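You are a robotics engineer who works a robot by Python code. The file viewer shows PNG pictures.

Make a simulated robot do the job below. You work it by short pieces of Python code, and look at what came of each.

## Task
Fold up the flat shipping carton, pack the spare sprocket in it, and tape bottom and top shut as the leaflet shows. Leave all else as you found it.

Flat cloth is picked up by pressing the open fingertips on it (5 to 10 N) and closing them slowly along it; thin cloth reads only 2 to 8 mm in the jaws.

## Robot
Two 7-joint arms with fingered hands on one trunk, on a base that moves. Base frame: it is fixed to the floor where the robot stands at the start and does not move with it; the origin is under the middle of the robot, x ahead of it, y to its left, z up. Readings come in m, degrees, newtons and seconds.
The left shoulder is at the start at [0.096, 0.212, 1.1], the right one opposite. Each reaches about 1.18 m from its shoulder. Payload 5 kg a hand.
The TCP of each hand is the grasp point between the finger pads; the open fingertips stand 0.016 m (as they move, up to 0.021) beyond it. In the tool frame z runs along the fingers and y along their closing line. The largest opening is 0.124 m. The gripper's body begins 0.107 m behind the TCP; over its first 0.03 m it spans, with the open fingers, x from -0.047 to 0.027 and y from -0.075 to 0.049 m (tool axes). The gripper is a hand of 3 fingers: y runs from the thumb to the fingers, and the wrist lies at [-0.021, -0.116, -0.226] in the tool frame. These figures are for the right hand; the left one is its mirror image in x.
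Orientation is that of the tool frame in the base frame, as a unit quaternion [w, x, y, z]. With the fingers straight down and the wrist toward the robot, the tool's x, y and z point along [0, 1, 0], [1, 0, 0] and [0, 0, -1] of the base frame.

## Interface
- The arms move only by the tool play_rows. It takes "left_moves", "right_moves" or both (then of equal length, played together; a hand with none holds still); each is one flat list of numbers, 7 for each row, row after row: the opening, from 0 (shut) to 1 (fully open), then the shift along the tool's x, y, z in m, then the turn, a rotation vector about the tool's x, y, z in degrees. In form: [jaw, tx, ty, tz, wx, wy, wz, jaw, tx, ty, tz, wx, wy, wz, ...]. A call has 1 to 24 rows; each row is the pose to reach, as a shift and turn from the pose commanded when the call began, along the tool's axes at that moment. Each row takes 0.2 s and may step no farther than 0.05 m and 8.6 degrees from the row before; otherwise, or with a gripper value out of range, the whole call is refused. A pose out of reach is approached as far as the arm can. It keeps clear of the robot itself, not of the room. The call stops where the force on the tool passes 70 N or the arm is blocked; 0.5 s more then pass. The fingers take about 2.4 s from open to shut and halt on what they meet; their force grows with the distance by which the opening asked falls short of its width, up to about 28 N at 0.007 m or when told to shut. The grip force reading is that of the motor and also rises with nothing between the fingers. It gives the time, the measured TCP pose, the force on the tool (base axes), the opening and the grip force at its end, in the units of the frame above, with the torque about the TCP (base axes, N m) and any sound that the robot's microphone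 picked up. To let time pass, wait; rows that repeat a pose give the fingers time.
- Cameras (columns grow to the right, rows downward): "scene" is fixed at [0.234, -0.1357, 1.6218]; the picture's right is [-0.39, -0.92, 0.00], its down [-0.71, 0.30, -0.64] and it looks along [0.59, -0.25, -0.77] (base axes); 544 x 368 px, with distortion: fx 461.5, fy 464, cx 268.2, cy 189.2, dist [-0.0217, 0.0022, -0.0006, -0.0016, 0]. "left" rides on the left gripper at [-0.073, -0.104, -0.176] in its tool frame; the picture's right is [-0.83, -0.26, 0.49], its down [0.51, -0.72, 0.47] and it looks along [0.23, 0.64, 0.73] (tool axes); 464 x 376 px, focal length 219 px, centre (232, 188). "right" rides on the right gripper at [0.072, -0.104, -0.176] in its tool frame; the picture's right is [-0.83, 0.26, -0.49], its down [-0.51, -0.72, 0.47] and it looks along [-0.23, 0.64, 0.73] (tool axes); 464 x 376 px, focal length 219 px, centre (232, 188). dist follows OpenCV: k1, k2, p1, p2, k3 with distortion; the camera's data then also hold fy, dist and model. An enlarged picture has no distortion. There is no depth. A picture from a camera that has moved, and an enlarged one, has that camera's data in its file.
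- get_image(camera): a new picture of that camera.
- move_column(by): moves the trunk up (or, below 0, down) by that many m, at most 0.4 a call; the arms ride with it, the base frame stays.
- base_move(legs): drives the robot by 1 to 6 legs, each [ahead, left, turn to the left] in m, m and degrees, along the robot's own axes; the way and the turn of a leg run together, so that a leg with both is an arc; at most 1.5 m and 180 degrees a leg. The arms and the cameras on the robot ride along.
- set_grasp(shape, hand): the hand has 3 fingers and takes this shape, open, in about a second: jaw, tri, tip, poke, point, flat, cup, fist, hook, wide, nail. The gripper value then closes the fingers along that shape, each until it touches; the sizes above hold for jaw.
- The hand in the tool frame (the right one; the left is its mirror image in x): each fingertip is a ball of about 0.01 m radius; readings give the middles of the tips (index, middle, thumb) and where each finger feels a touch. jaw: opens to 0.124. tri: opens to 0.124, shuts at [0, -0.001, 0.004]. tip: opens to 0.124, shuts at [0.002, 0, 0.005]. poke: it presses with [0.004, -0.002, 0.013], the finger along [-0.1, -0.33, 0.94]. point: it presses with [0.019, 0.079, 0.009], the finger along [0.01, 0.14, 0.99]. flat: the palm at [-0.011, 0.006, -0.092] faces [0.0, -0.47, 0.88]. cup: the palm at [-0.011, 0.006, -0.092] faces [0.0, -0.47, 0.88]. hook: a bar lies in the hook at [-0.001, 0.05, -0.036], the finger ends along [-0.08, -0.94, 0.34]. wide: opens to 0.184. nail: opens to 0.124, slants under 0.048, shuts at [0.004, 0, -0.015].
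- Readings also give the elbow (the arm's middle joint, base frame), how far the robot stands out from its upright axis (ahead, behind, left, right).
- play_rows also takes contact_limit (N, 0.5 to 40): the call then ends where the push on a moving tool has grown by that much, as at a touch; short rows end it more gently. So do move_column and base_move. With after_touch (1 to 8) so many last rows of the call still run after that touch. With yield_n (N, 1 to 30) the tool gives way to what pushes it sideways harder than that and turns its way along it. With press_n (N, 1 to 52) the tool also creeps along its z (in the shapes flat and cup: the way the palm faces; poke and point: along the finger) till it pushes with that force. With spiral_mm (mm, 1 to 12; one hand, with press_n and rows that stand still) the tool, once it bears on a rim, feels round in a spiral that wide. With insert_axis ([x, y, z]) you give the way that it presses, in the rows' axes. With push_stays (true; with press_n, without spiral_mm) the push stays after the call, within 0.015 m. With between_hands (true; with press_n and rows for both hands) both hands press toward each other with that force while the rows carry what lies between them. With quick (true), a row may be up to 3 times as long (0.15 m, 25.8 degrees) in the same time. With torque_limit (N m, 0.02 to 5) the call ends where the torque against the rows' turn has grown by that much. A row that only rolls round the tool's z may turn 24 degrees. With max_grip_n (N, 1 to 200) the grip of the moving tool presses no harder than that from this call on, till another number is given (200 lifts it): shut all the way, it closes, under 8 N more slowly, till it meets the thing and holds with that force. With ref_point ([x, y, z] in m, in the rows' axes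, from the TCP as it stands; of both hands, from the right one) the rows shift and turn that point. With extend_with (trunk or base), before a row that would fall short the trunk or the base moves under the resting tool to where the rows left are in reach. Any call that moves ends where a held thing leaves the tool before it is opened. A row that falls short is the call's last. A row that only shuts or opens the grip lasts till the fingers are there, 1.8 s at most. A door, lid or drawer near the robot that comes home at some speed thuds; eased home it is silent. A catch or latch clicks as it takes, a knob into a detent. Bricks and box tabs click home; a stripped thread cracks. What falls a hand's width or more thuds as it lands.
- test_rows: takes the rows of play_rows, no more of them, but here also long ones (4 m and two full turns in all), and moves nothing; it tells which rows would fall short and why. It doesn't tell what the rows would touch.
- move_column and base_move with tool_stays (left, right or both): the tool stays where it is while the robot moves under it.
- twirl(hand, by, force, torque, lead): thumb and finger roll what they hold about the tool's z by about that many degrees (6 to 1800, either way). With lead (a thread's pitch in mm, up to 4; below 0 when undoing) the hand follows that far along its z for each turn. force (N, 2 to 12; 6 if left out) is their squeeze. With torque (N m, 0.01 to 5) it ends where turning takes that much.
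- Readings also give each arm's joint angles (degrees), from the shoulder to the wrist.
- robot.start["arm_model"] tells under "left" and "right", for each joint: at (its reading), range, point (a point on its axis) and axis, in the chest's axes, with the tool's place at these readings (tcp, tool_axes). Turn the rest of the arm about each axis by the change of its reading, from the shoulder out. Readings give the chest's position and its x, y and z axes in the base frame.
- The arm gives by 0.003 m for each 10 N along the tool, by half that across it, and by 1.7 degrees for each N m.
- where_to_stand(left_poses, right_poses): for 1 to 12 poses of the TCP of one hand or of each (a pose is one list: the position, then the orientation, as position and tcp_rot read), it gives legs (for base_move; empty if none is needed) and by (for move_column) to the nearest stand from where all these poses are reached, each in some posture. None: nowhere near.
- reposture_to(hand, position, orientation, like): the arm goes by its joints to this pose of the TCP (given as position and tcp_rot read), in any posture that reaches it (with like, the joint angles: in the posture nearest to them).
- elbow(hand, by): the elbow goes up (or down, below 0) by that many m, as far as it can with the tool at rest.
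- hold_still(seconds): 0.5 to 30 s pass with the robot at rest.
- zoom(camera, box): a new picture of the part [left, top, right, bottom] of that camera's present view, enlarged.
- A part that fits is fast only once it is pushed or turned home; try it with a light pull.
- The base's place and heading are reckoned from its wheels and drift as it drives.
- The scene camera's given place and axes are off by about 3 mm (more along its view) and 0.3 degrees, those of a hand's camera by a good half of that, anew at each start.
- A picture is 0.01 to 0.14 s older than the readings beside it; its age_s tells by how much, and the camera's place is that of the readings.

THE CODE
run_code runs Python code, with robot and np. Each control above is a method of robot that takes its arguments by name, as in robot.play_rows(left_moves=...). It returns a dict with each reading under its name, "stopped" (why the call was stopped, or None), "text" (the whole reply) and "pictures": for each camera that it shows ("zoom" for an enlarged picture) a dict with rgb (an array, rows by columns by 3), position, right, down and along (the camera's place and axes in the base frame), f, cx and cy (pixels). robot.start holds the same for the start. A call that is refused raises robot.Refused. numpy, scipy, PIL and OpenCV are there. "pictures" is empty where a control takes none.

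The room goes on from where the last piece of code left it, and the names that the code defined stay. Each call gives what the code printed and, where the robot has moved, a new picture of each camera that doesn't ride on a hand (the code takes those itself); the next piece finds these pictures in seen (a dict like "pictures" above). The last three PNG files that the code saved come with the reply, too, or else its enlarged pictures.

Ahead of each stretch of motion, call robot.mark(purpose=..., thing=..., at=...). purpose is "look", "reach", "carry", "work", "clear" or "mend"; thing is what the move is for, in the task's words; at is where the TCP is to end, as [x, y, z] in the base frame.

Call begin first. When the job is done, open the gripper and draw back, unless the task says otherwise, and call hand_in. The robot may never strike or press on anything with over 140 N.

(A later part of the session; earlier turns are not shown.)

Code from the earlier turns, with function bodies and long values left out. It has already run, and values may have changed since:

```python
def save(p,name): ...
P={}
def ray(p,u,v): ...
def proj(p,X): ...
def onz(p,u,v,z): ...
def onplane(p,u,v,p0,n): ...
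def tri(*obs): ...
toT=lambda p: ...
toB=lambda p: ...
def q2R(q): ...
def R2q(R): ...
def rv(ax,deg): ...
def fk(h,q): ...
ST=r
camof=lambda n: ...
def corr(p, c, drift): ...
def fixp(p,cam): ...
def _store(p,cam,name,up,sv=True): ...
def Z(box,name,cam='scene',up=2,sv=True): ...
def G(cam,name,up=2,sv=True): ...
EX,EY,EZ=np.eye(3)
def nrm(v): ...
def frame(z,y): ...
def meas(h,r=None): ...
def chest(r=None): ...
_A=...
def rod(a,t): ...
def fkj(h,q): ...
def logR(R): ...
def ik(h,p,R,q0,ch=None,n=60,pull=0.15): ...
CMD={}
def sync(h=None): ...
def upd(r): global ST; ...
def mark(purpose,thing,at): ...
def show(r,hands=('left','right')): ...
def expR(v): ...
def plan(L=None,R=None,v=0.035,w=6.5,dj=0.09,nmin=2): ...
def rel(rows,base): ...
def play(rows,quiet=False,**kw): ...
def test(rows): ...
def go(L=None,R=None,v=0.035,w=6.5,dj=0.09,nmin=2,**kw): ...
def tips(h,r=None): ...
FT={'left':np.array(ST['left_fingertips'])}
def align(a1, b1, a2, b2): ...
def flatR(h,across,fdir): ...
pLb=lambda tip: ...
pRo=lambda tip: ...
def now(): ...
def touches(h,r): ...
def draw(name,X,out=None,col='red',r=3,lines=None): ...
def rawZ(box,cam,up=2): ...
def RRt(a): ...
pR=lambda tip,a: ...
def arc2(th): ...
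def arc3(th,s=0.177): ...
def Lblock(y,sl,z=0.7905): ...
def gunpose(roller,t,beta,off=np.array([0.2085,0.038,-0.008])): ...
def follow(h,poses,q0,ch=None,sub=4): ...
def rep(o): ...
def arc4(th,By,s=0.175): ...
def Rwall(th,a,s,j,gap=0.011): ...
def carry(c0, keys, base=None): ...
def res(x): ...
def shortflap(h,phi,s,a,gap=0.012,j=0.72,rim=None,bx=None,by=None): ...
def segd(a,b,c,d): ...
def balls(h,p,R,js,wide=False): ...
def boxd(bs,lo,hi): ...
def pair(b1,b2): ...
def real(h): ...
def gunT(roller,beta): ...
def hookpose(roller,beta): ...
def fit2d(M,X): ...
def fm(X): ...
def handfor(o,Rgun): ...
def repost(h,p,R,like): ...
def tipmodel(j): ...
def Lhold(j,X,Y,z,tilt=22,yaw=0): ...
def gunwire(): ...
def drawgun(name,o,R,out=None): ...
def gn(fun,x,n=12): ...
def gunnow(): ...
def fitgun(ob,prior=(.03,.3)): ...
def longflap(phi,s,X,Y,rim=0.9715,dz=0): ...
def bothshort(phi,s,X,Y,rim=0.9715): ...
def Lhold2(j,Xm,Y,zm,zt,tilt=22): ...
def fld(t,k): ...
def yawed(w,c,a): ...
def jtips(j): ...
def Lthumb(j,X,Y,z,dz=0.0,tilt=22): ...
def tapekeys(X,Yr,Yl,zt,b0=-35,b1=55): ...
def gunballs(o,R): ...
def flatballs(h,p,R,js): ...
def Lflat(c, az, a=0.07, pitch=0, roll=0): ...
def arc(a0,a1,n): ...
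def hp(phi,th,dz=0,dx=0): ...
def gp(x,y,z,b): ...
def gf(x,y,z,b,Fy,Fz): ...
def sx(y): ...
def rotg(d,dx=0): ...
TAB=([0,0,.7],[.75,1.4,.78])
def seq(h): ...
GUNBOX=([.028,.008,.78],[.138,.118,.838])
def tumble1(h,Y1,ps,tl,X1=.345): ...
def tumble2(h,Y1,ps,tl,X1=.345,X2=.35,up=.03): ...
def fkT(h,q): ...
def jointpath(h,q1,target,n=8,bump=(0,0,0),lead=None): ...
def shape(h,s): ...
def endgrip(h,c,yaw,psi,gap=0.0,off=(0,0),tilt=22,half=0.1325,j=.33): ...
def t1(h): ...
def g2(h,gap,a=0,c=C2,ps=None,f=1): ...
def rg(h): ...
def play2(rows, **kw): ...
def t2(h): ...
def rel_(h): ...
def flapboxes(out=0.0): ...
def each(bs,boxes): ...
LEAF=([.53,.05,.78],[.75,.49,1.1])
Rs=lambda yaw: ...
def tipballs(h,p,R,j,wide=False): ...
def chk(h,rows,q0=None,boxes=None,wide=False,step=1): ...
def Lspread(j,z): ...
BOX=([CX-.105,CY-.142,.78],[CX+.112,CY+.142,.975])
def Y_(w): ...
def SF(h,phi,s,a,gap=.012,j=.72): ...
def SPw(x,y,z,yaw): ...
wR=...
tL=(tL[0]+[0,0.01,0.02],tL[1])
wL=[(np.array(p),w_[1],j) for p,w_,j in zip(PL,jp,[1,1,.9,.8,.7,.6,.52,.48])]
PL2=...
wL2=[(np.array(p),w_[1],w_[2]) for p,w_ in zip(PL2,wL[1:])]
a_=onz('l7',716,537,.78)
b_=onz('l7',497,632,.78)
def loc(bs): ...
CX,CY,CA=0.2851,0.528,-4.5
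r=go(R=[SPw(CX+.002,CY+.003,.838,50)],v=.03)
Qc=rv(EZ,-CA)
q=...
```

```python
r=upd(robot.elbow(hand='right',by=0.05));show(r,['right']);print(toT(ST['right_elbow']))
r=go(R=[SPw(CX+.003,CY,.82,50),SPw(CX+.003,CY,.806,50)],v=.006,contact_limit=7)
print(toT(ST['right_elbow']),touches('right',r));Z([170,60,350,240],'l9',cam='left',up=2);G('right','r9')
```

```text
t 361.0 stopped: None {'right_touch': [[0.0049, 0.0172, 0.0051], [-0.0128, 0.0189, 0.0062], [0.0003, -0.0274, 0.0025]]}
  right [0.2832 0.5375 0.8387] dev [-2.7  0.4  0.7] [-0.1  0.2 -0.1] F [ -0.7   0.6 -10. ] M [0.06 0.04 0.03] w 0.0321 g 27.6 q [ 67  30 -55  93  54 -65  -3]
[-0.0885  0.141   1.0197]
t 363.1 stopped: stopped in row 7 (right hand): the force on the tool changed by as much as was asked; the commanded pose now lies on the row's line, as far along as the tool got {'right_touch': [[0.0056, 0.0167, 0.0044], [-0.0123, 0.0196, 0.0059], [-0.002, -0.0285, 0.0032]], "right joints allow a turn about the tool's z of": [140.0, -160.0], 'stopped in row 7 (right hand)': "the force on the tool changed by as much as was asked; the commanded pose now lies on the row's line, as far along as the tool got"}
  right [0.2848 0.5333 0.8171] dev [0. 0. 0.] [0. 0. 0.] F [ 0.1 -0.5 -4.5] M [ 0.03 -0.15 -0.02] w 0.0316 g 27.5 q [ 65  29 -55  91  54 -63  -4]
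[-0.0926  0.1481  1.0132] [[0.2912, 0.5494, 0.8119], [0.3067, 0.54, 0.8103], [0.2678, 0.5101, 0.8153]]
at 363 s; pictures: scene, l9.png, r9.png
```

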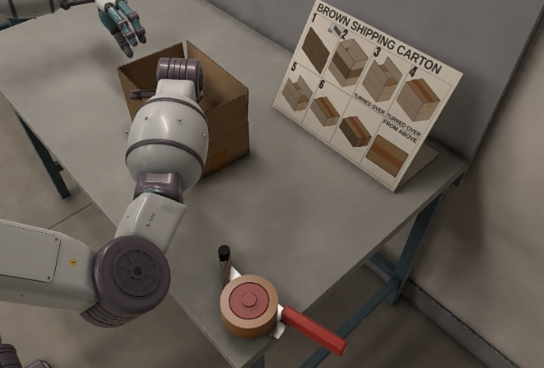

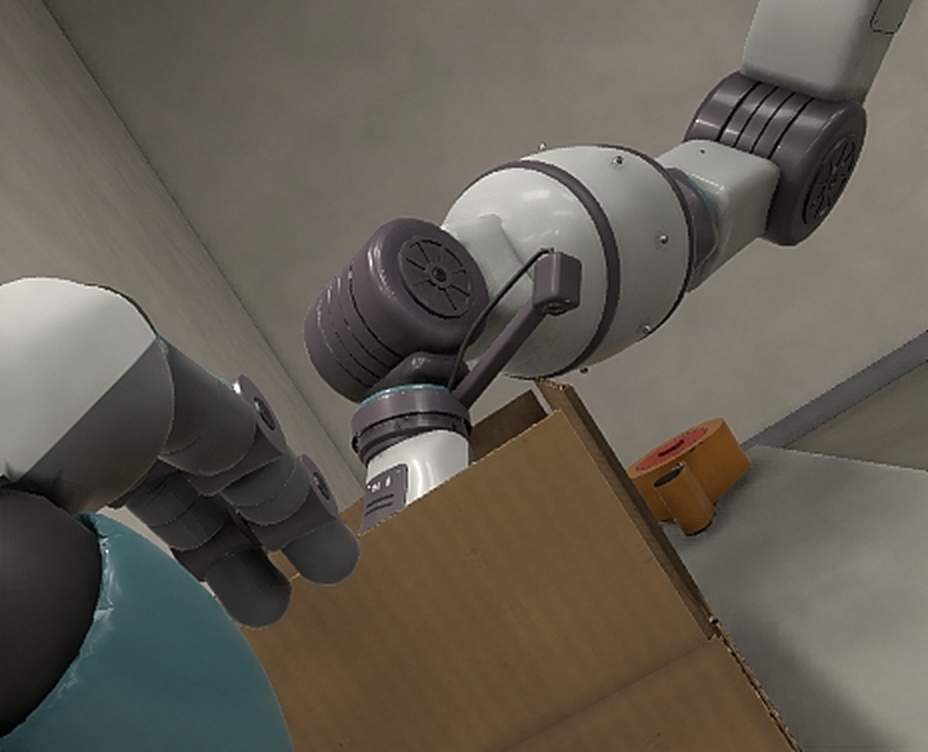

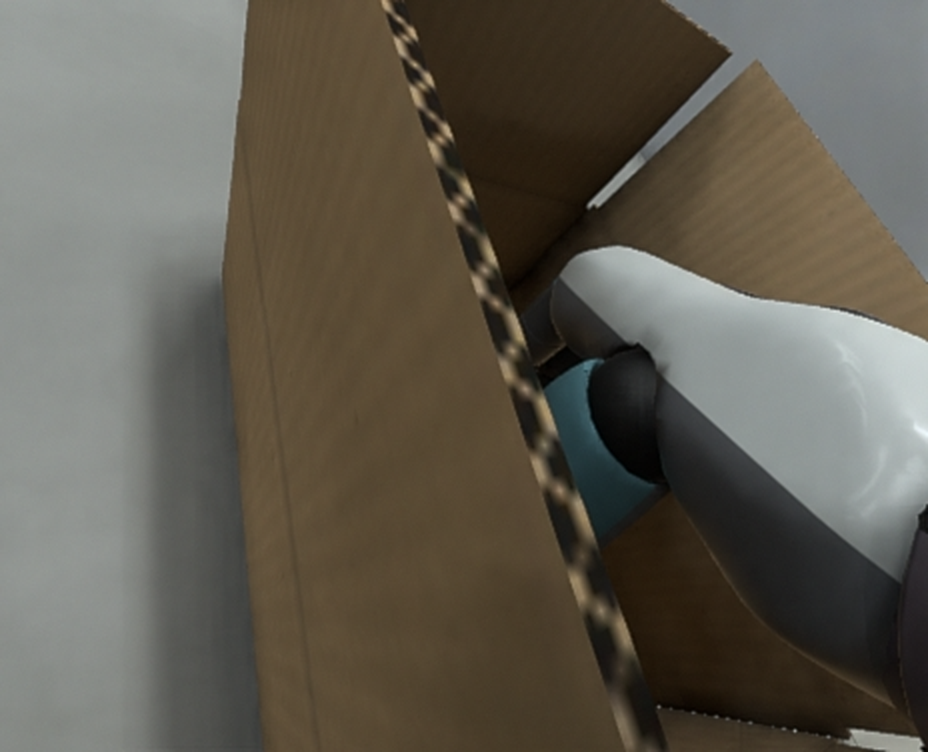

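```python
sync('left');print(ST['left_fingertips'])
p0_,R0_=CMD['right']
tR=SF('right',0,.062,45,gap=.035);print(tR[0])
qR=ik('right',tR[0],tR[1],[65,35,-40,60,100,-70,-70])[0];print(qR)
up=(p0_+[0.004,0,.19],R0_)
def slerp(Ra,Rb,f): return expR(f*logR(Rb@Ra.T))@Ra
wR=[(p0_+[0,0,-.002],R0_,.25),(p0_+[0,0,-.002],R0_,.46),(p0_+[0.002,0,.03],R0_,.52),(p0_+[0.003,0,.12],R0_,.55),(p0_+[.002,-.008,.185],slerp(R0_,tR[1],.05),.55),
    (np.array([.282,.46,1.035]),slerp(R0_,tR[1],.25),.55),(np.array([.278,.37,1.04]),slerp(R0_,tR[1],.55),.58),(np.array([.275,.305,1.0]),slerp(R0_,tR[1],.82),.64),(tR[0]+[0,-.015,.025],slerp(R0_,tR[1],.96),.7),tR]
tL=SF('left',0,.062,45,gap=.035);tL=(tL[0],tL[1],.48)
rowsC=plan(R=wR,v=.042,w=7.5);n=len(rowsC['right']);print(n)
o1,b1=chk('right',rowsC['right'],step=2,boxes=dict(box=BOX,leaf=LEAF,tab=TAB,gun=GUNBOX));r=test(rowsC)
```

```text
[[-0.0084, 0.0538, 0.0052], [0.015, 0.0542, 0.0049], [0.0003, -0.0553, 0.003]]
[0.2657 0.3199 0.9086]
[ 51.8166  34.1682 -17.1934  69.6341 119.4467 -85.4863 -84.4917]
20
[0.285 0.533 0.817] [ 70.  32. -62.  92.  57. -59.  -1.] e0.000 m52 elb1.04 box -40 leaf 198 tab 20 gun 159
[0.285 0.533 0.815] [ 71.  32. -64.  91.  57. -58.  -0.] e0.000 m52 elb1.04 box -40 leaf 198 tab 18 gun 162
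[0.285 0.533 0.815] [ 71.  32. -65.  91.  58. -58.  -0.] e0.000 m52 elb1.05 box -40 leaf 198 tab 17 gun 164
[0.287 0.533 0.854] [ 74.  33. -65.  94.  59. -60.   2.] e0.000 m50 elb1.07 box -40 leaf 196 tab 55 gun 179
[0.288 0.533 0.938] [ 81.  35. -65.  97.  64. -65.   5.] e0.000 m46 elb1.11 box -25 leaf 195 tab 140 gun 215
[0.286 0.515 1.014] [ 85.  39. -63. 100.  73. -63.   0.] e0.000 m43 elb1.15 box 23 leaf 195 tab 218 gun 252
[0.281 0.431 1.038] [ 79.  49. -55. 100.  93. -56. -24.] e0.000 m44 elb1.14 box 38 leaf 203 tab 233 gun 268
[0.277 0.355 1.038] [ 67.  51. -40.  92. 113. -61. -51.] e0.000 m51 elb1.10 box 66 leaf 211 tab 223 gun 230
[0.274 0.305 0.991] [ 57.  44. -24.  80. 121. -76. -72.] e0.000 m39 elb1.03 box 49 leaf 208 tab 167 gun 149
[0.266 0.313 0.917] [ 52.  36. -18.  71. 121. -84. -84.] e0.000 m30 elb0.99 box 24 leaf 201 tab 86 gun 72
[0.266 0.32  0.909] [ 52.  34. -17.  70. 119. -85. -85.] e0.000 m29 elb0.98 box 17 leaf 200 tab 76 gun 62
test 20 rows: every row is in reach
right fingertips at the last pose, as now bent (base frame): [[0.929, -0.331, 0.92], [0.938, -0.352, 0.921], [0.892, -0.35, 0.881]]
at 363 s; pictures: scene
```

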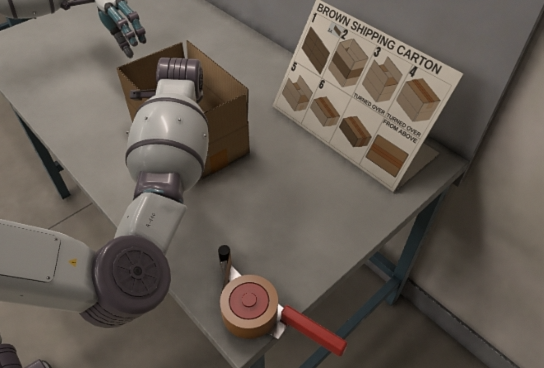

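```python
mark('clear','spare sprocket',wR[4][0])
rowsC['left']=[(CMD['left'][0]+(tL[0]-CMD['left'][0])*f,slerp(CMD['left'][1],tL[1],f),.48) for f in np.clip((np.arange(1,n+1)-(n-6))/6,0,1)]
k=10
r=play2({'right':rowsC['right'][:k]})
if r['stopped'] is None:
    G('right','r10')
    mark('reach','carton short top flaps',tR[0])
    r=play({h:x[k:] for h,x in rowsC.items()})
G('right','r11');G('left','l11');Z([110,35,270,195],'s13',up=2)
```

```text
t 366.6 stopped: None {"right joints allow a turn about the tool's z of": [160.0, -170.0]}
  right [0.2874 0.5279 0.9841] dev [ 0.1 -1.6  0.3] [-0.1  0.3  0.3] F [0.4 0.1 0. ] M [0.02 0.   0.03] w 0.0664 g 0.1 q [ 74  31 -50  99  62 -75  -1]
t 369.7 stopped: None {"left joints allow a turn about the tool's z of": [90.0, -80.0], "right joints allow a turn about the tool's z of": [240.0, -90.0]}
  right [0.2672 0.3182 0.9068] dev [ 1.5 -1.7 -1.8] [0.1 0.5 0.2] F [-0.5 -1.1 -0.4] M [-0.01 -0.01 -0.01] w 0.0878 g 0.1 q [ 53  35 -20  68 121 -85 -85]
  left [0.2987 0.7345 0.9078] dev [ 0.2 -2.1 -0.8] [0.1 0.1 0.1] F [ 0.  -0.5  0.5] M [-0.03  0.01  0.01] w 0.0872 g 0.1 q [ 69  39 -52  62 142 -78 -96]
at 370 s; pictures: scene, r11.png, l11.png, s13.png
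```

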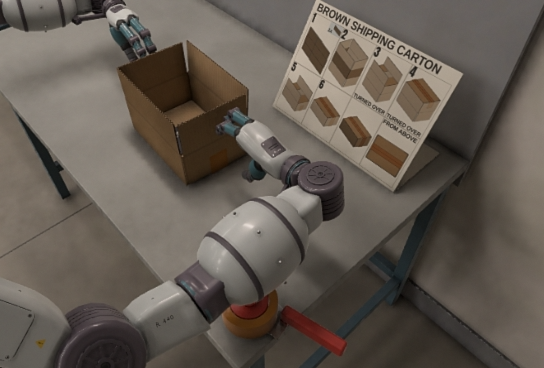

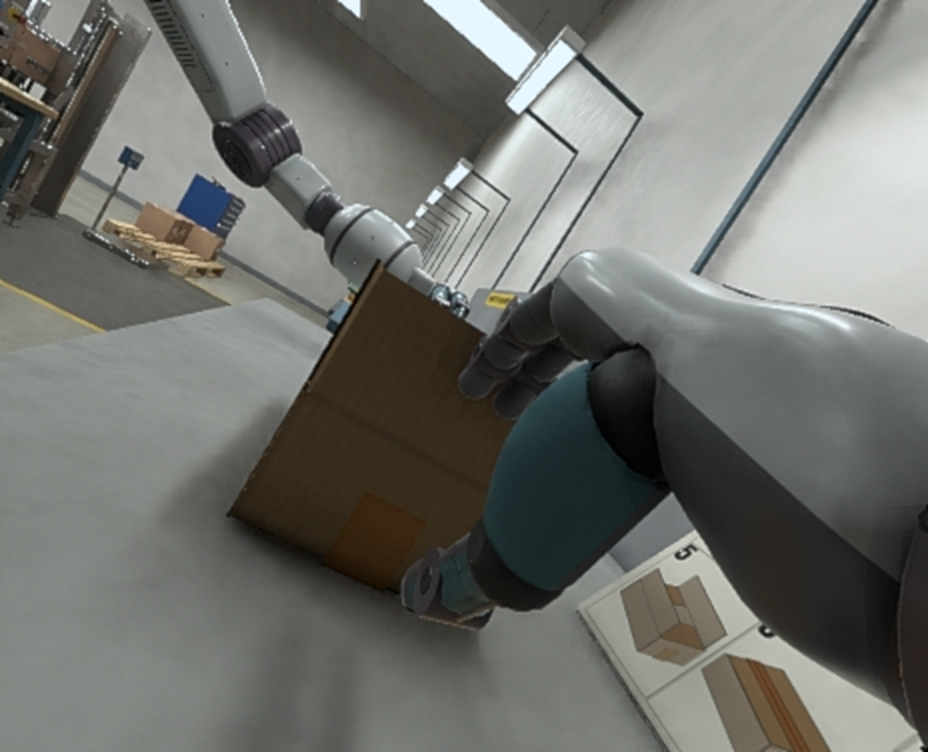

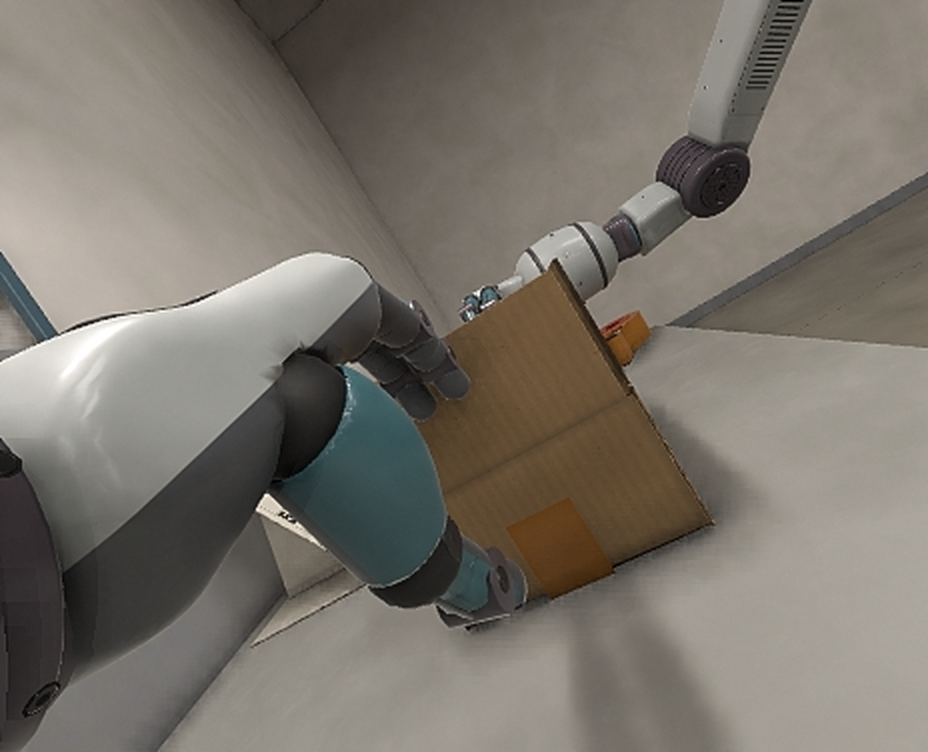

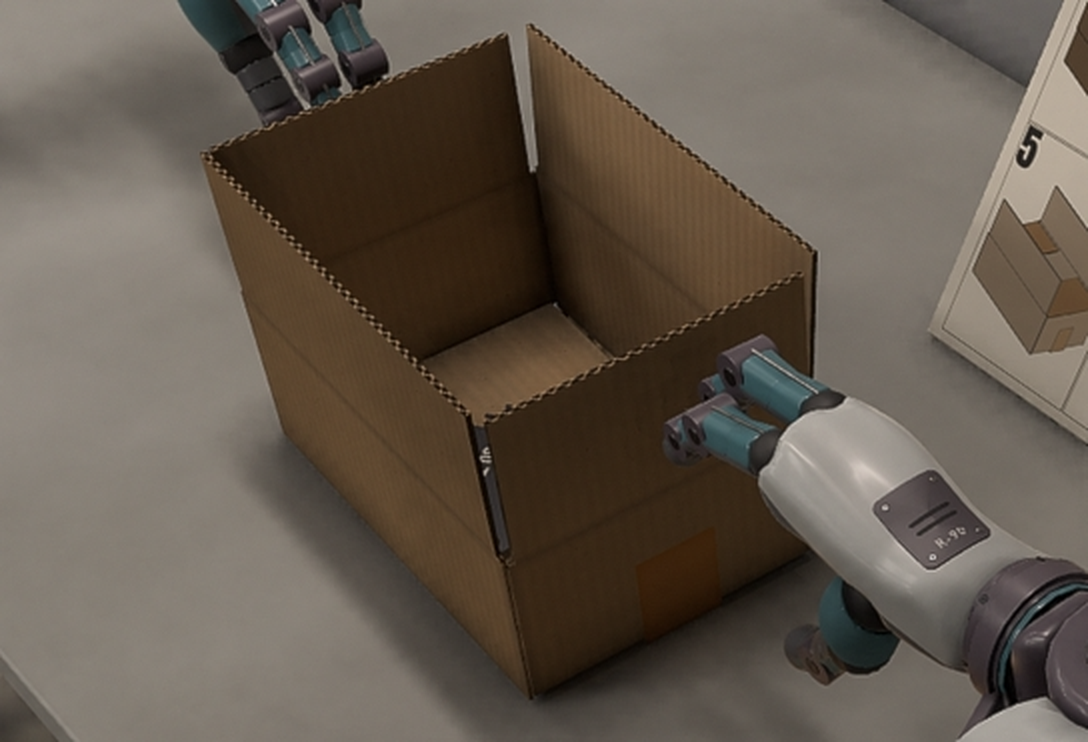

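```python
P['r10']['im'].save('r10.png')
print(onz('r11',228,516,.78),onz('l11',713,523,.78),onz('l11',468,631,.78),tri(('r11',380,261),('s13',486,421)),tri(('l11',555,261),('s13',209,153)))
keys=[(0,.062,45,.02),(10,.062,45,.012),(30,.062,50,.012),(55,.062,58,.012),(80,.062,66,.012),(100,.062,73,.012),(120,.061,79,.012),(140,.058,84,.012),(154,.055,87,.012)]
wR=[SF('right',ph,s,a,g) for ph,s,a,g in keys];wL=[(*SF('left',ph,s,a,g)[:2],.48) for ph,s,a,g in keys]
rowsD=plan(L=wL,R=wR,v=.014,w=4);print(len(rowsD['left']))
LONG=[([CX-.096,CY-.131,.78],[CX-.091,CY+.131,.975]),([CX+.091,CY-.131,.78],[CX+.10,CY+.131,.975])]
for h in ('right','left'):
    rr=rowsD[h][::3]+rowsD[h][-1:];o=follow(h,[x[:2] for x in rr],ST[h+'_joint angles'],sub=2)
    for x,(q,e,m,js) in zip(rr,o):
        b=loc(balls(h,x[0],x[1],js)+tipballs(h,x[0],x[1],.72));d=each(b,LONG)
        print(h,x[0].round(3),q.round(0),'m%d'%m,'long %d (%d)'%(d.min()*1000,d.argmin()),'thumb',(b[-1][0]-[CX,CY,0]).round(3),'tip',(b[-2][0]-[CX,CY,0]).round(3))
r=test(rowsD)
```

```text
[0.184  0.4126 0.78  ] [0.204  0.6657 0.78  ] [0.3892 0.6514 0.78  ] (array([0.1865, 0.404 , 0.974 ]), array([0.002, 0.002])) (array([0.2043, 0.6694, 0.9718]), array([0.0004, 0.0004]))
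15
right [0.266 0.323 0.909] [ 52.  34. -17.  70. 119. -86. -84.] m29 long 73 (21) thumb [-0.003 -0.242  0.868] tip [ 0.013 -0.163  0.943]
right [0.269 0.363 0.91 ] [ 52.  32. -19.  73. 116. -82. -81.] m33 long 66 (18) thumb [-0.003 -0.204  0.871] tip [ 0.013 -0.123  0.943]
right [0.272 0.394 0.901] [ 55.  35. -27.  79. 108. -77. -74.] m38 long 61 (15) thumb [-0.003 -0.18   0.87 ] tip [ 0.013 -0.085  0.924]
right [0.272 0.406 0.875] [ 60.  37. -37.  82. 100. -73. -68.] m41 long 50 (14) thumb [-0.003 -0.173  0.855] tip [ 0.013 -0.069  0.888]
right [0.271 0.39  0.845] [ 65.  39. -47.  82.  93. -72. -63.] m43 long 47 (14) thumb [-0.003 -0.192  0.836] tip [ 0.013 -0.084  0.846]
right [0.27  0.377 0.839] [ 68.  41. -52.  83.  93. -71. -62.] m44 long 49 (14) thumb [-0.003 -0.206  0.834] tip [ 0.013 -0.097  0.837]
left [0.298 0.733 0.909] [ 59.  30. -25.  62. 120. -88. -87.] m26 long 73 (21) thumb [-0.003  0.242  0.868] tip [0.013 0.163 0.943]
left [0.295 0.694 0.91 ] [ 59.  29. -27.  67. 117. -85. -84.] m30 long 66 (18) thumb [-0.003  0.204  0.871] tip [0.013 0.123 0.943]
left [0.293 0.662 0.901] [ 62.  30. -34.  73. 109. -79. -77.] m36 long 61 (15) thumb [-0.003  0.18   0.87 ] tip [0.013 0.085 0.924]
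left [0.292 0.65  0.875] [ 66.  32. -44.  76. 102. -75. -72.] m40 long 50 (14) thumb [-0.003  0.173  0.855] tip [0.013 0.069 0.888]
left [0.293 0.667 0.845] [ 71.  34. -53.  77.  95. -73. -67.] m41 long 47 (14) thumb [-0.003  0.192  0.836] tip [0.013 0.084 0.846]
left [0.294 0.679 0.839] [ 73.  35. -58.  77.  95. -72. -66.] m42 long 49 (14) thumb [-0.003  0.206  0.834] tip [0.013 0.097 0.837]
test 15 rows: every row is in reach
left fingertips at the last pose, as now bent (base frame): [[1.206, -0.256, 0.837], [1.212, -0.278, 0.837], [1.313, -0.235, 0.833]]
right fingertips at the last pose, as now bent (base frame): [[1.018, -0.306, 0.837], [1.025, -0.329, 0.837], [0.916, -0.342, 0.832]]
at 370 s; pictures: scene, r10.png
```

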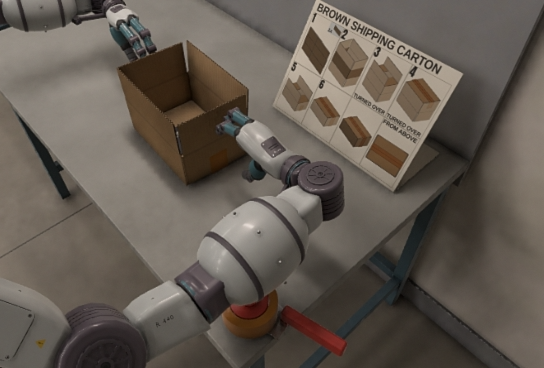

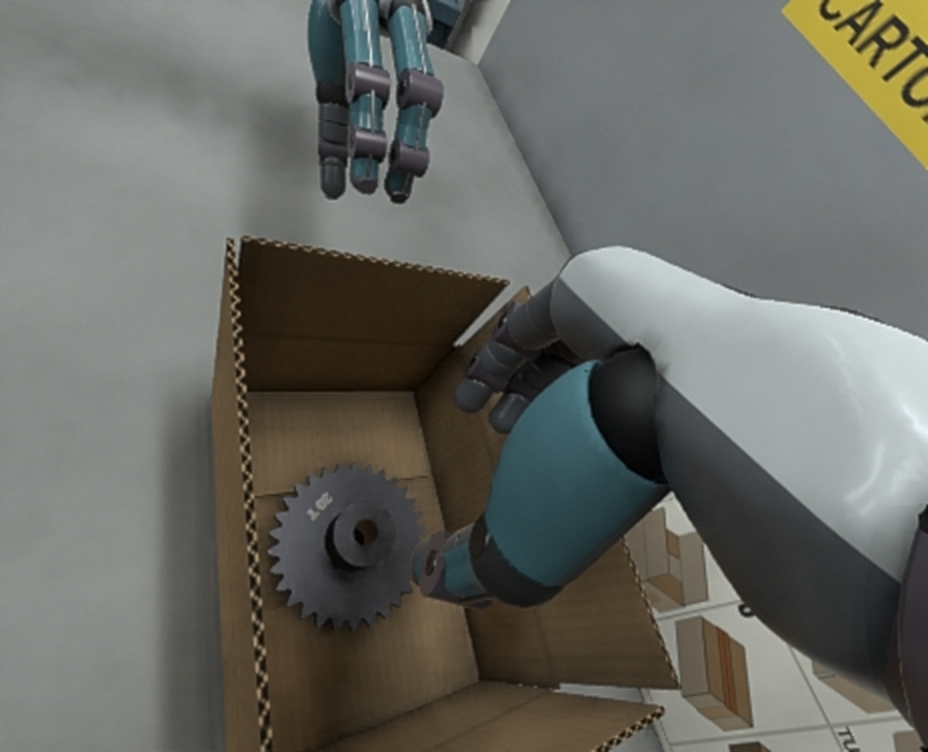

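```python
print(onz('r10',365,531,.8215))
CX,CY,CA=0.286,0.530,-4.5
wR=[SF('right',ph,s,a,g) for ph,s,a,g in keys];wL=[(*SF('left',ph,s,a,g)[:2],.48) for ph,s,a,g in keys]
mark('work','carton short top flaps',wR[-1][0])
r=go(L=wL,R=wR,v=.012,w=4,contact_limit=18)
print(touches('left',r),touches('right',r));G('right','r12');G('left','l12');Z([110,35,270,195],'s14',up=2)
```

```text
[0.2873 0.5289 0.8215]
t 376.7 stopped: None {'left_touch': [[-0.0093, 0.0463, 0.0077], [0.0162, 0.047, 0.008], None], 'right_touch': [[0.0092, 0.0485, 0.008], [-0.0151, 0.0467, 0.0085], None], "left joints allow a turn about the tool's z of": [120.0, -210.0], "right joints allow a turn about the tool's z of": [150.0, -130.0]}
  left [0.2965 0.6811 0.8377] dev [ 1.5 -0.4 -1.8] [-0.2  0.  -0.3] F [-1.3 -4.4  0.1] M [-0.03  0.02 -0.06] w 0.0867 g 0.0 q [ 83  38 -75  76 107 -63 -69]
  right [0.2718 0.3813 0.8384] dev [ 0.7  2.3 -1.1] [0.1 0.2 0.3] F [-0.9  5.1 -0.5] M [ 0.06 -0.01  0.05] w 0.0887 g 0.0 q [ 63  37 -42  82  87 -77 -62]
[[0.2833, 0.6354, 0.8326], [0.3086, 0.6326, 0.8323], None] [[0.2662, 0.4307, 0.833], [0.2903, 0.4272, 0.8324], None]
at 377 s; pictures: scene, r12.png, l12.png, s14.png
```

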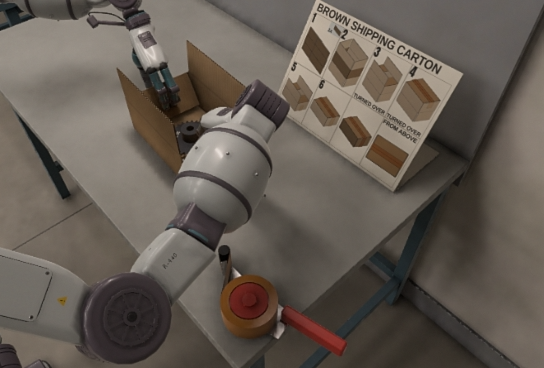

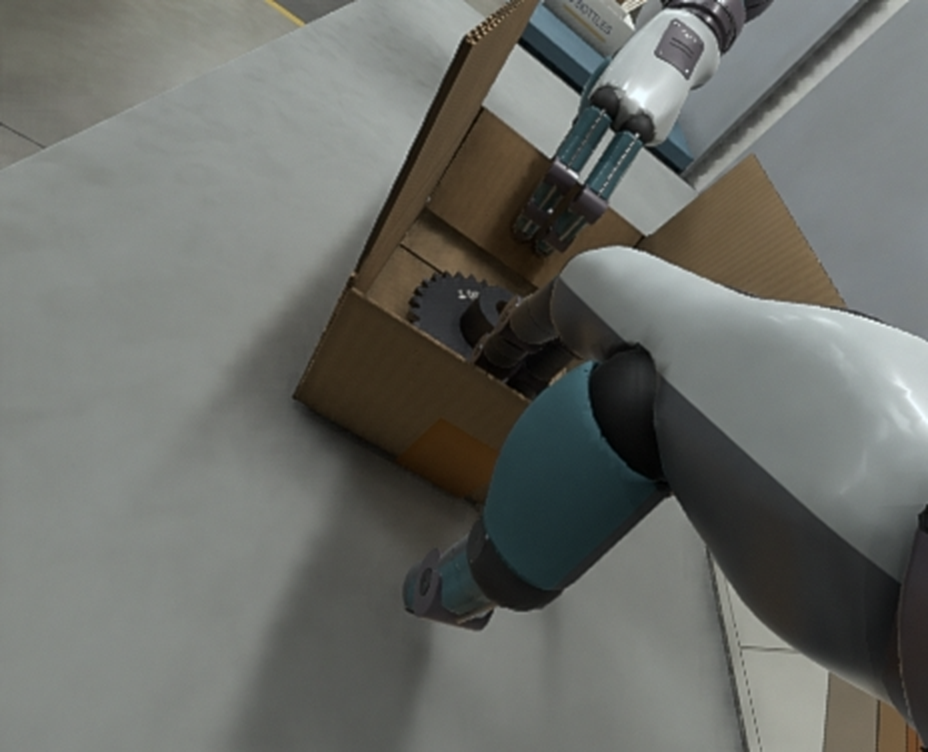

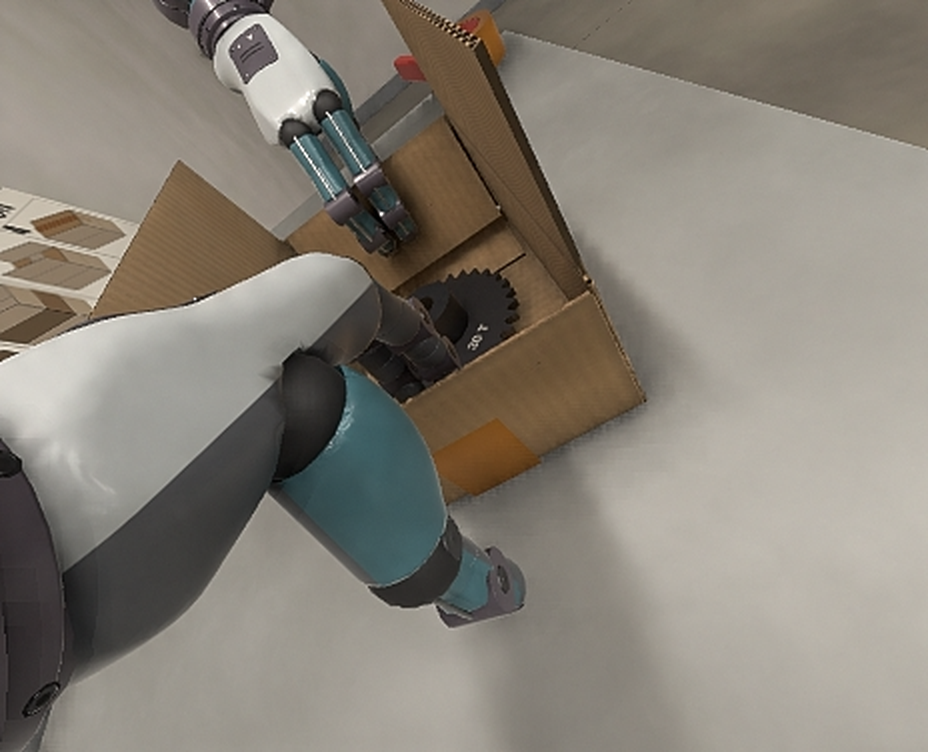

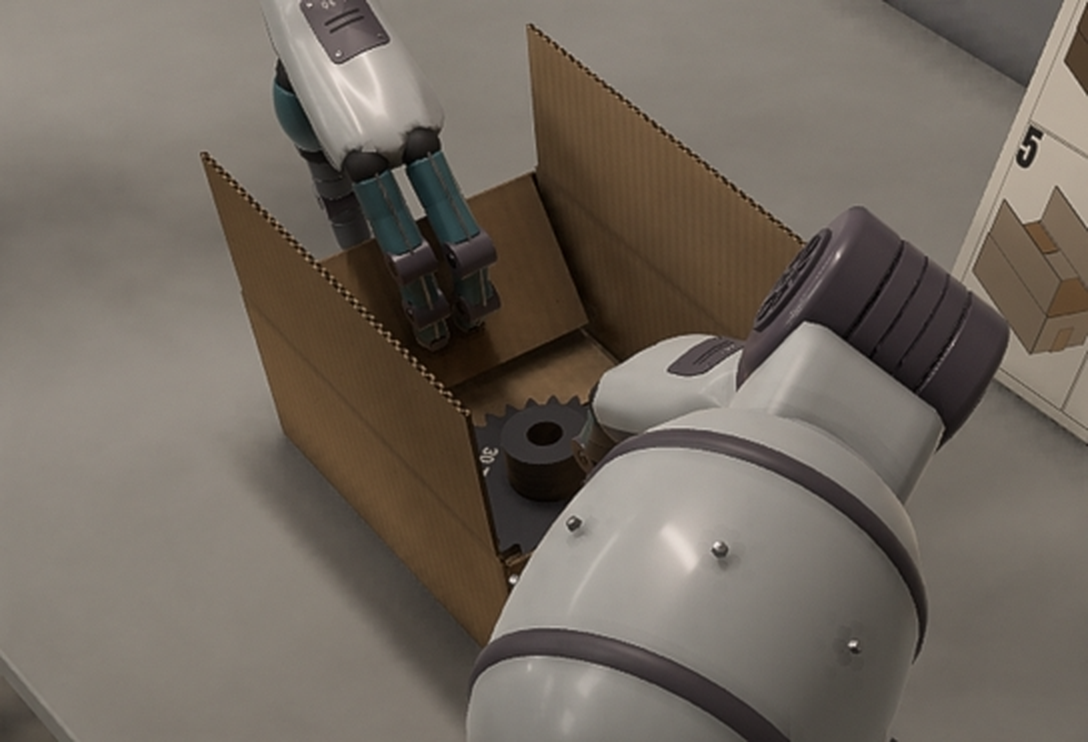

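```python
r=upd(robot.hold_still(seconds=5.5));show(r)
import linecache
ks=[k for k in linecache.cache if not k.endswith('.py') or 'run' in k or 'cell' in k or 'piece' in k]
print(len(ks),ks[-5:], Lflat.__code__.co_filename)
```

```text
t 382.2 stopped: None {'left_mean force': [-2.81, -0.73, 0.75], 'left_touch': [[-0.0085, 0.0457, 0.0085], [0.0164, 0.047, 0.0089], None], 'right_mean force': [2.63, 0.92, 0.91], 'right_touch': [[0.0094, 0.0476, 0.0084], [-0.0158, 0.0455, 0.0081], None]}
  left [0.2967 0.6813 0.8378] dev [ 1.8 -0.1 -1.7] [-0.1 -0.1 -0.1] F [-1.4 -2.7  1.1] M [-0.03  0.01 -0.02] w 0.0876 g 0.1 q [ 83  38 -75  76 107 -63 -69]
  right [0.2724 0.379  0.8389] dev [ 1.3 -0.  -0.6] [0.  0.  0.1] F [0.7 3.4 0.7] M [0.05 0.   0.  ] w 0.0888 g 0.0 q [ 63  37 -42  82  87 -77 -62]
202 ['code191', 'code192', 'code193', 'code194', 'code195'] code119
at 382 s; pictures: scene
```

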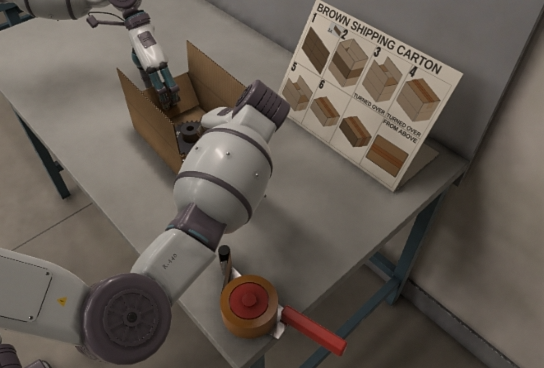

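```python
HZ=0.8848;ZT=0.887
def LF(h,phi,s,a=78,dy=.055,gap=.012,j=.72):
    sg=1 if h=='right' else -1;t=np.radians(phi);ar=np.radians(a);i=np.array([0,sg,0.])
    d=np.array([sg*np.sin(t),0,np.cos(t)]);n=np.array([-sg*np.cos(t),0,np.sin(t)])
    R_=frame(np.cos(ar)*i-np.sin(ar)*EZ,np.sin(ar)*i+np.cos(ar)*EZ)
    tp=np.array([-.0155,.0545,.005]) if h=='right' else np.array([-.0084,.054,.005])
    c=np.array([CX-sg*.091,CY-sg*dy,HZ])+s*d+gap*n
    return Y_((c-R_@tp,R_,j if h=='right' else .48))
print(_A['left'][5].tolist())
kf=[(-4,.068,.02),(0,.068,.012),(20,.067,.012),(45,.066,.012),(70,.065,.012),(90,.065,.0105)]
for h in('right','left'):
    ws=[LF(h,ph,s,gap=g) for ph,s,g in kf];o=follow(h,[meas(h)]+[w_[:2] for w_ in ws],ST[h+'_joint angles'],sub=3)[1:];rep(o)
    globals()['B'+h]=[balls(h,w_[0],w_[1],x[3])+tipballs(h,w_[0],w_[1],.72) for w_,x in zip(ws,o)]
print([round(float(pair(a,b)),3) for a,b in zip(Bright,Bleft)])
def BP(x,y,z): return np.array([CX,CY,0])+rv(EZ,CA)@np.array([x,y,0])+[0,0,z]
for az in(-40,-50):
  for c,pt,ro in[(BP(.04,.035,ZT),0,0),(BP(-.067,.05,ZT-.008),-14,-6),(BP(-.067,.05,ZT-.008),-6,-6)]:
    w_=Lflat(c,az+CA,0,pt,ro);q,e,m,js=ik('left',*w_,[35,44,-24,89,140,-36,90],n=100);b=flatballs('left',*w_,js)
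    print(az,pt,q.round(0),'e%.3f m%d'%(e,m),'wr',js[5].round(2),'elb',js[3].round(2),'tab %d'%(1000*boxd(b,*TAB)),((FT['left']@w_[1].T+w_[0]-[CX,CY,0])@rv(EZ,CA)).round(3).tolist())
YAW=CA
ws=[gp(*BP(0,y,z),b) for y,z,b in[(-.16,.835,-35),(-.146,.885,-22),(-.12,.899,-5),(-.05,.899,10),(.05,.899,20),(.128,.899,30),(.146,.88,48),(.146,.835,55),(.16,.845,34)]]
rep(follow('right',[w_[:2] for w_ in ws],[34,15,4,93,100,-28,62]))
```

```text
[[-66.0, 170.0], [-23.0, 147.0], [-147.0, 147.0], [2.0, 144.0], [-164.0, 164.0], [-115.0, 115.0], [-172.0, 172.0]]
     [ 64.  53. -50. 109. 100. -62. -48.] err 0.000 m 35 elb [-0.19 -0.01  1.09] wr [0.16 0.27 1.14]
     [ 65.  52. -50. 107. 100. -63. -49.] err 0.000 m 36 elb [-0.18 -0.    1.09] wr [0.17 0.27 1.14]
     [ 66.  50. -50. 103. 100. -65. -51.] err 0.000 m 40 elb [-0.16  0.01  1.09] wr [0.19 0.27 1.14]
     [ 67.  47. -50.  98. 101. -66. -54.] err 0.000 m 45 elb [-0.15  0.02  1.08] wr [0.22 0.27 1.13]
     [ 67.  45. -51.  94. 100. -66. -57.] err 0.000 m 48 elb [-0.14  0.03  1.08] wr [0.24 0.26 1.11]
     [ 66.  44. -51.  91. 100. -66. -59.] err 0.000 m 49 elb [-0.14  0.04  1.07] wr [0.24 0.26 1.09]
     [ 87.  21. -57.  49. 105. -79. -77.] err 0.000 m 36 elb [0.03 0.92 1.14] wr [0.45 0.79 1.14]
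     [ 86.  23. -56.  53. 104. -79. -75.] err 0.000 m 36 elb [0.02 0.93 1.13] wr [0.44 0.79 1.14]
     [ 83.  26. -56.  60. 104. -77. -71.] err 0.000 m 37 elb [0.01 0.96 1.12] wr [0.42 0.79 1.14]
     [ 81.  29. -56.  67. 104. -75. -69.] err 0.000 m 39 elb [-0.01  0.98  1.11] wr [0.39 0.79 1.13]
     [ 78.  31. -56.  70. 103. -74. -69.] err 0.000 m 41 elb [-0.02  0.99  1.09] wr [0.37 0.79 1.11]
     [ 76.  31. -55.  70. 103. -73. -70.] err 0.000 m 42 elb [-0.03  0.99  1.08] wr [0.36 0.79 1.09]
[0.233, 0.21, 0.17, 0.13, 0.106, 0.099]
-40 0 [ 39.  37. -33. 119. 164.  48. 172.] e0.561 m0 wr [0.07 0.76 1.06] elb [-0.24  1.05  0.94] tab 91 [[0.025, 0.027, 0.897], [0.055, 0.043, 0.898], [-0.04, 0.038, 0.899]]
-40 -14 [ 18.  30. -20. 107.  83. -25. -52.] e0.000 m36 wr [0.02 0.83 0.87] elb [-0.38  1.01  0.88] tab 30 [[-0.084, 0.045, 0.888], [-0.053, 0.06, 0.89], [-0.148, 0.055, 0.881]]
-40 -6 [ 22.  38. -26. 112.  62. -25. -23.] e0.000 m32 wr [0.02 0.82 0.92] elb [-0.35  1.06  0.92] tab 70 [[-0.083, 0.044, 0.89], [-0.052, 0.059, 0.889], [-0.148, 0.055, 0.89]]
-50 0 [ 74.  51. -78. 113. 164.  27. 172.] e0.636 m0 wr [0.11 0.76 1.05] elb [-0.13  1.13  1.12] tab 91 [[0.024, 0.03, 0.897], [0.056, 0.04, 0.898], [-0.039, 0.052, 0.899]]
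-50 -14 [ 20.  24. -12. 101.  92. -44. -64.] e0.000 m42 wr [0.06 0.86 0.87] elb [-0.36  0.97  0.86] tab 30 [[-0.084, 0.048, 0.888], [-0.051, 0.057, 0.89], [-0.146, 0.069, 0.881]]
-50 -6 [ 23.  32. -18. 106.  82. -41. -48.] e0.000 m37 wr [0.07 0.86 0.92] elb [-0.34  1.03  0.9 ] tab 66 [[-0.083, 0.047, 0.89], [-0.05, 0.056, 0.889], [-0.146, 0.069, 0.89]]
     [ 25.  13.   9. 101. 102. -25.  63.] err 0.000 m 36 elb [-0.34  0.24  0.85] wr [0.09 0.18 0.94]
     [ 28.  21.  -0. 111.  65. -21.  96.] err 0.000 m 33 elb [-0.32  0.18  0.87] wr [0.09 0.22 1.04]
     [ 33.  14.  -4. 116.  40. -36. 101.] err 0.000 m 28 elb [-0.27  0.24  0.86] wr [0.1 0.3 1.1]
     [ 39.  10. -17. 116.  16. -44. 106.] err 0.000 m 28 elb [-0.23  0.29  0.87] wr [0.11 0.42 1.12]
     [ 46.   5. -32. 110.  -3. -50. 115.] err 0.000 m 27 elb [-0.17  0.33  0.89] wr [0.12 0.56 1.13]
     [ 55.   1. -45. 100. -13. -56. 122.] err 0.000 m 23 elb [-0.11  0.37  0.93] wr [0.13 0.68 1.13]
     [ 63.  -2. -58.  88. -16. -63. 121.] err 0.000 m 20 elb [-0.07  0.4   0.97] wr [0.13 0.77 1.1 ]
     [ 63.  -3. -63.  81. -19. -62. 121.] err 0.000 m 19 elb [-0.07  0.41  0.97] wr [0.14 0.8  1.04]
     [ 56.  -1. -52.  92. -19. -54. 127.] err 0.000 m 22 elb [-0.11  0.39  0.93] wr [0.13 0.73 1.08]
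at 382 s; pictures: none, as the robot has not moved
```

```python
def TP(h,x,y,z,a):
    sg=1 if h=='right' else -1;ar=np.radians(a);i=np.array([0,sg,0.])
    R_=frame(np.cos(ar)*i-np.sin(ar)*EZ,np.sin(ar)*i+np.cos(ar)*EZ)
    tp=np.array([-.0155,.0545,.005]) if h=='right' else np.array([-.0084,.054,.005])
    return Y_((np.array([CX+x,CY+y,z])-R_@tp,R_,.72 if h=='right' else .48))
wR=[TP('right',.013,-.078,.858,85),TP('right',.01,-.064,.90,82),TP('right',-.02,-.057,.965,79),TP('right',-.055,-.055,1.0,78),TP('right',-.10,-.055,1.002,78),TP('right',-.121,-.055,.982,78),LF('right',-2,.069,gap=.024)]
wL=[TP('left',-.011,.078,.858,85),TP('left',-.008,.064,.90,82),TP('left',.022,.057,.965,79),TP('left',.06,.055,1.0,78),TP('left',.106,.055,1.002,78),TP('left',.126,.055,.982,78),LF('left',-5,.069,gap=.024)]
rowsE=plan(L=wL,R=wR,v=.026,w=5);print(len(rowsE['left']))
LONG=[([CX-.097,CY-.131,.78],[CX-.089,CY+.131,.975]),([CX+.089,CY-.131,.78],[CX+.102,CY+.131,.975])];BODY=([CX-.093,CY-.134,.78],[CX+.093,CY+.134,.886]);Qc=rv(EZ,-CA)
for h in('right','left'):
    out=[]
    for x in rowsE[h]:
        b=loc(tipballs(h,x[0],x[1],.72)+[(x[0]+x[1]@np.array([sx_*(1 if h=='right' else -1),.068,-.025]),.014) for sx_ in(.011,-.019)]);out.append((int(each(b,LONG).min()*1000),int(1000*boxd(b[2:3],*BODY))))
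    print(h,out)
mark('reach','carton long top flaps',wR[-1][0])
r=play(rowsE)
G('right','r13');G('left','l13');Z([110,35,270,195],'s15',up=2)
```

```text
13
right [(58, 55), (58, 41), (59, 31), (56, 26), (45, 37), (34, 53), (21, 73), (15, 86), (16, 87), (15, 90), (12, 77), (10, 62), (5, 56)]
left [(59, 55), (58, 41), (56, 30), (53, 26), (42, 36), (31, 53), (18, 73), (14, 86), (15, 87), (16, 90), (12, 76), (9, 59), (4, 52)]
t 385.3 stopped: None {"left joints allow a turn about the tool's z of": [30.0, -220.0], "right joints allow a turn about the tool's z of": [180.0, -150.0]}
  left [0.4241 0.628  0.9468] dev [ 0.7 -0.4  1.7] [ 0.2 -0.2  0.1] F [0.2 0.2 0.4] M [ 0.02  0.   -0.04] w 0.0889 g 0.0 q [ 92  23 -69  48 116 -74 -79]
  right [0.1458 0.4317 0.9455] dev [ 0.8  0.3 -1. ] [ 0.1  0.1 -0.1] F [ 0.1 -0.  -1.1] M [-0.01 -0.01 -0.03] w 0.0891 g 0.0 q [ 54  46 -36 109  93 -72 -47]
at 385 s; pictures: scene, r13.png, l13.png, s15.png
```

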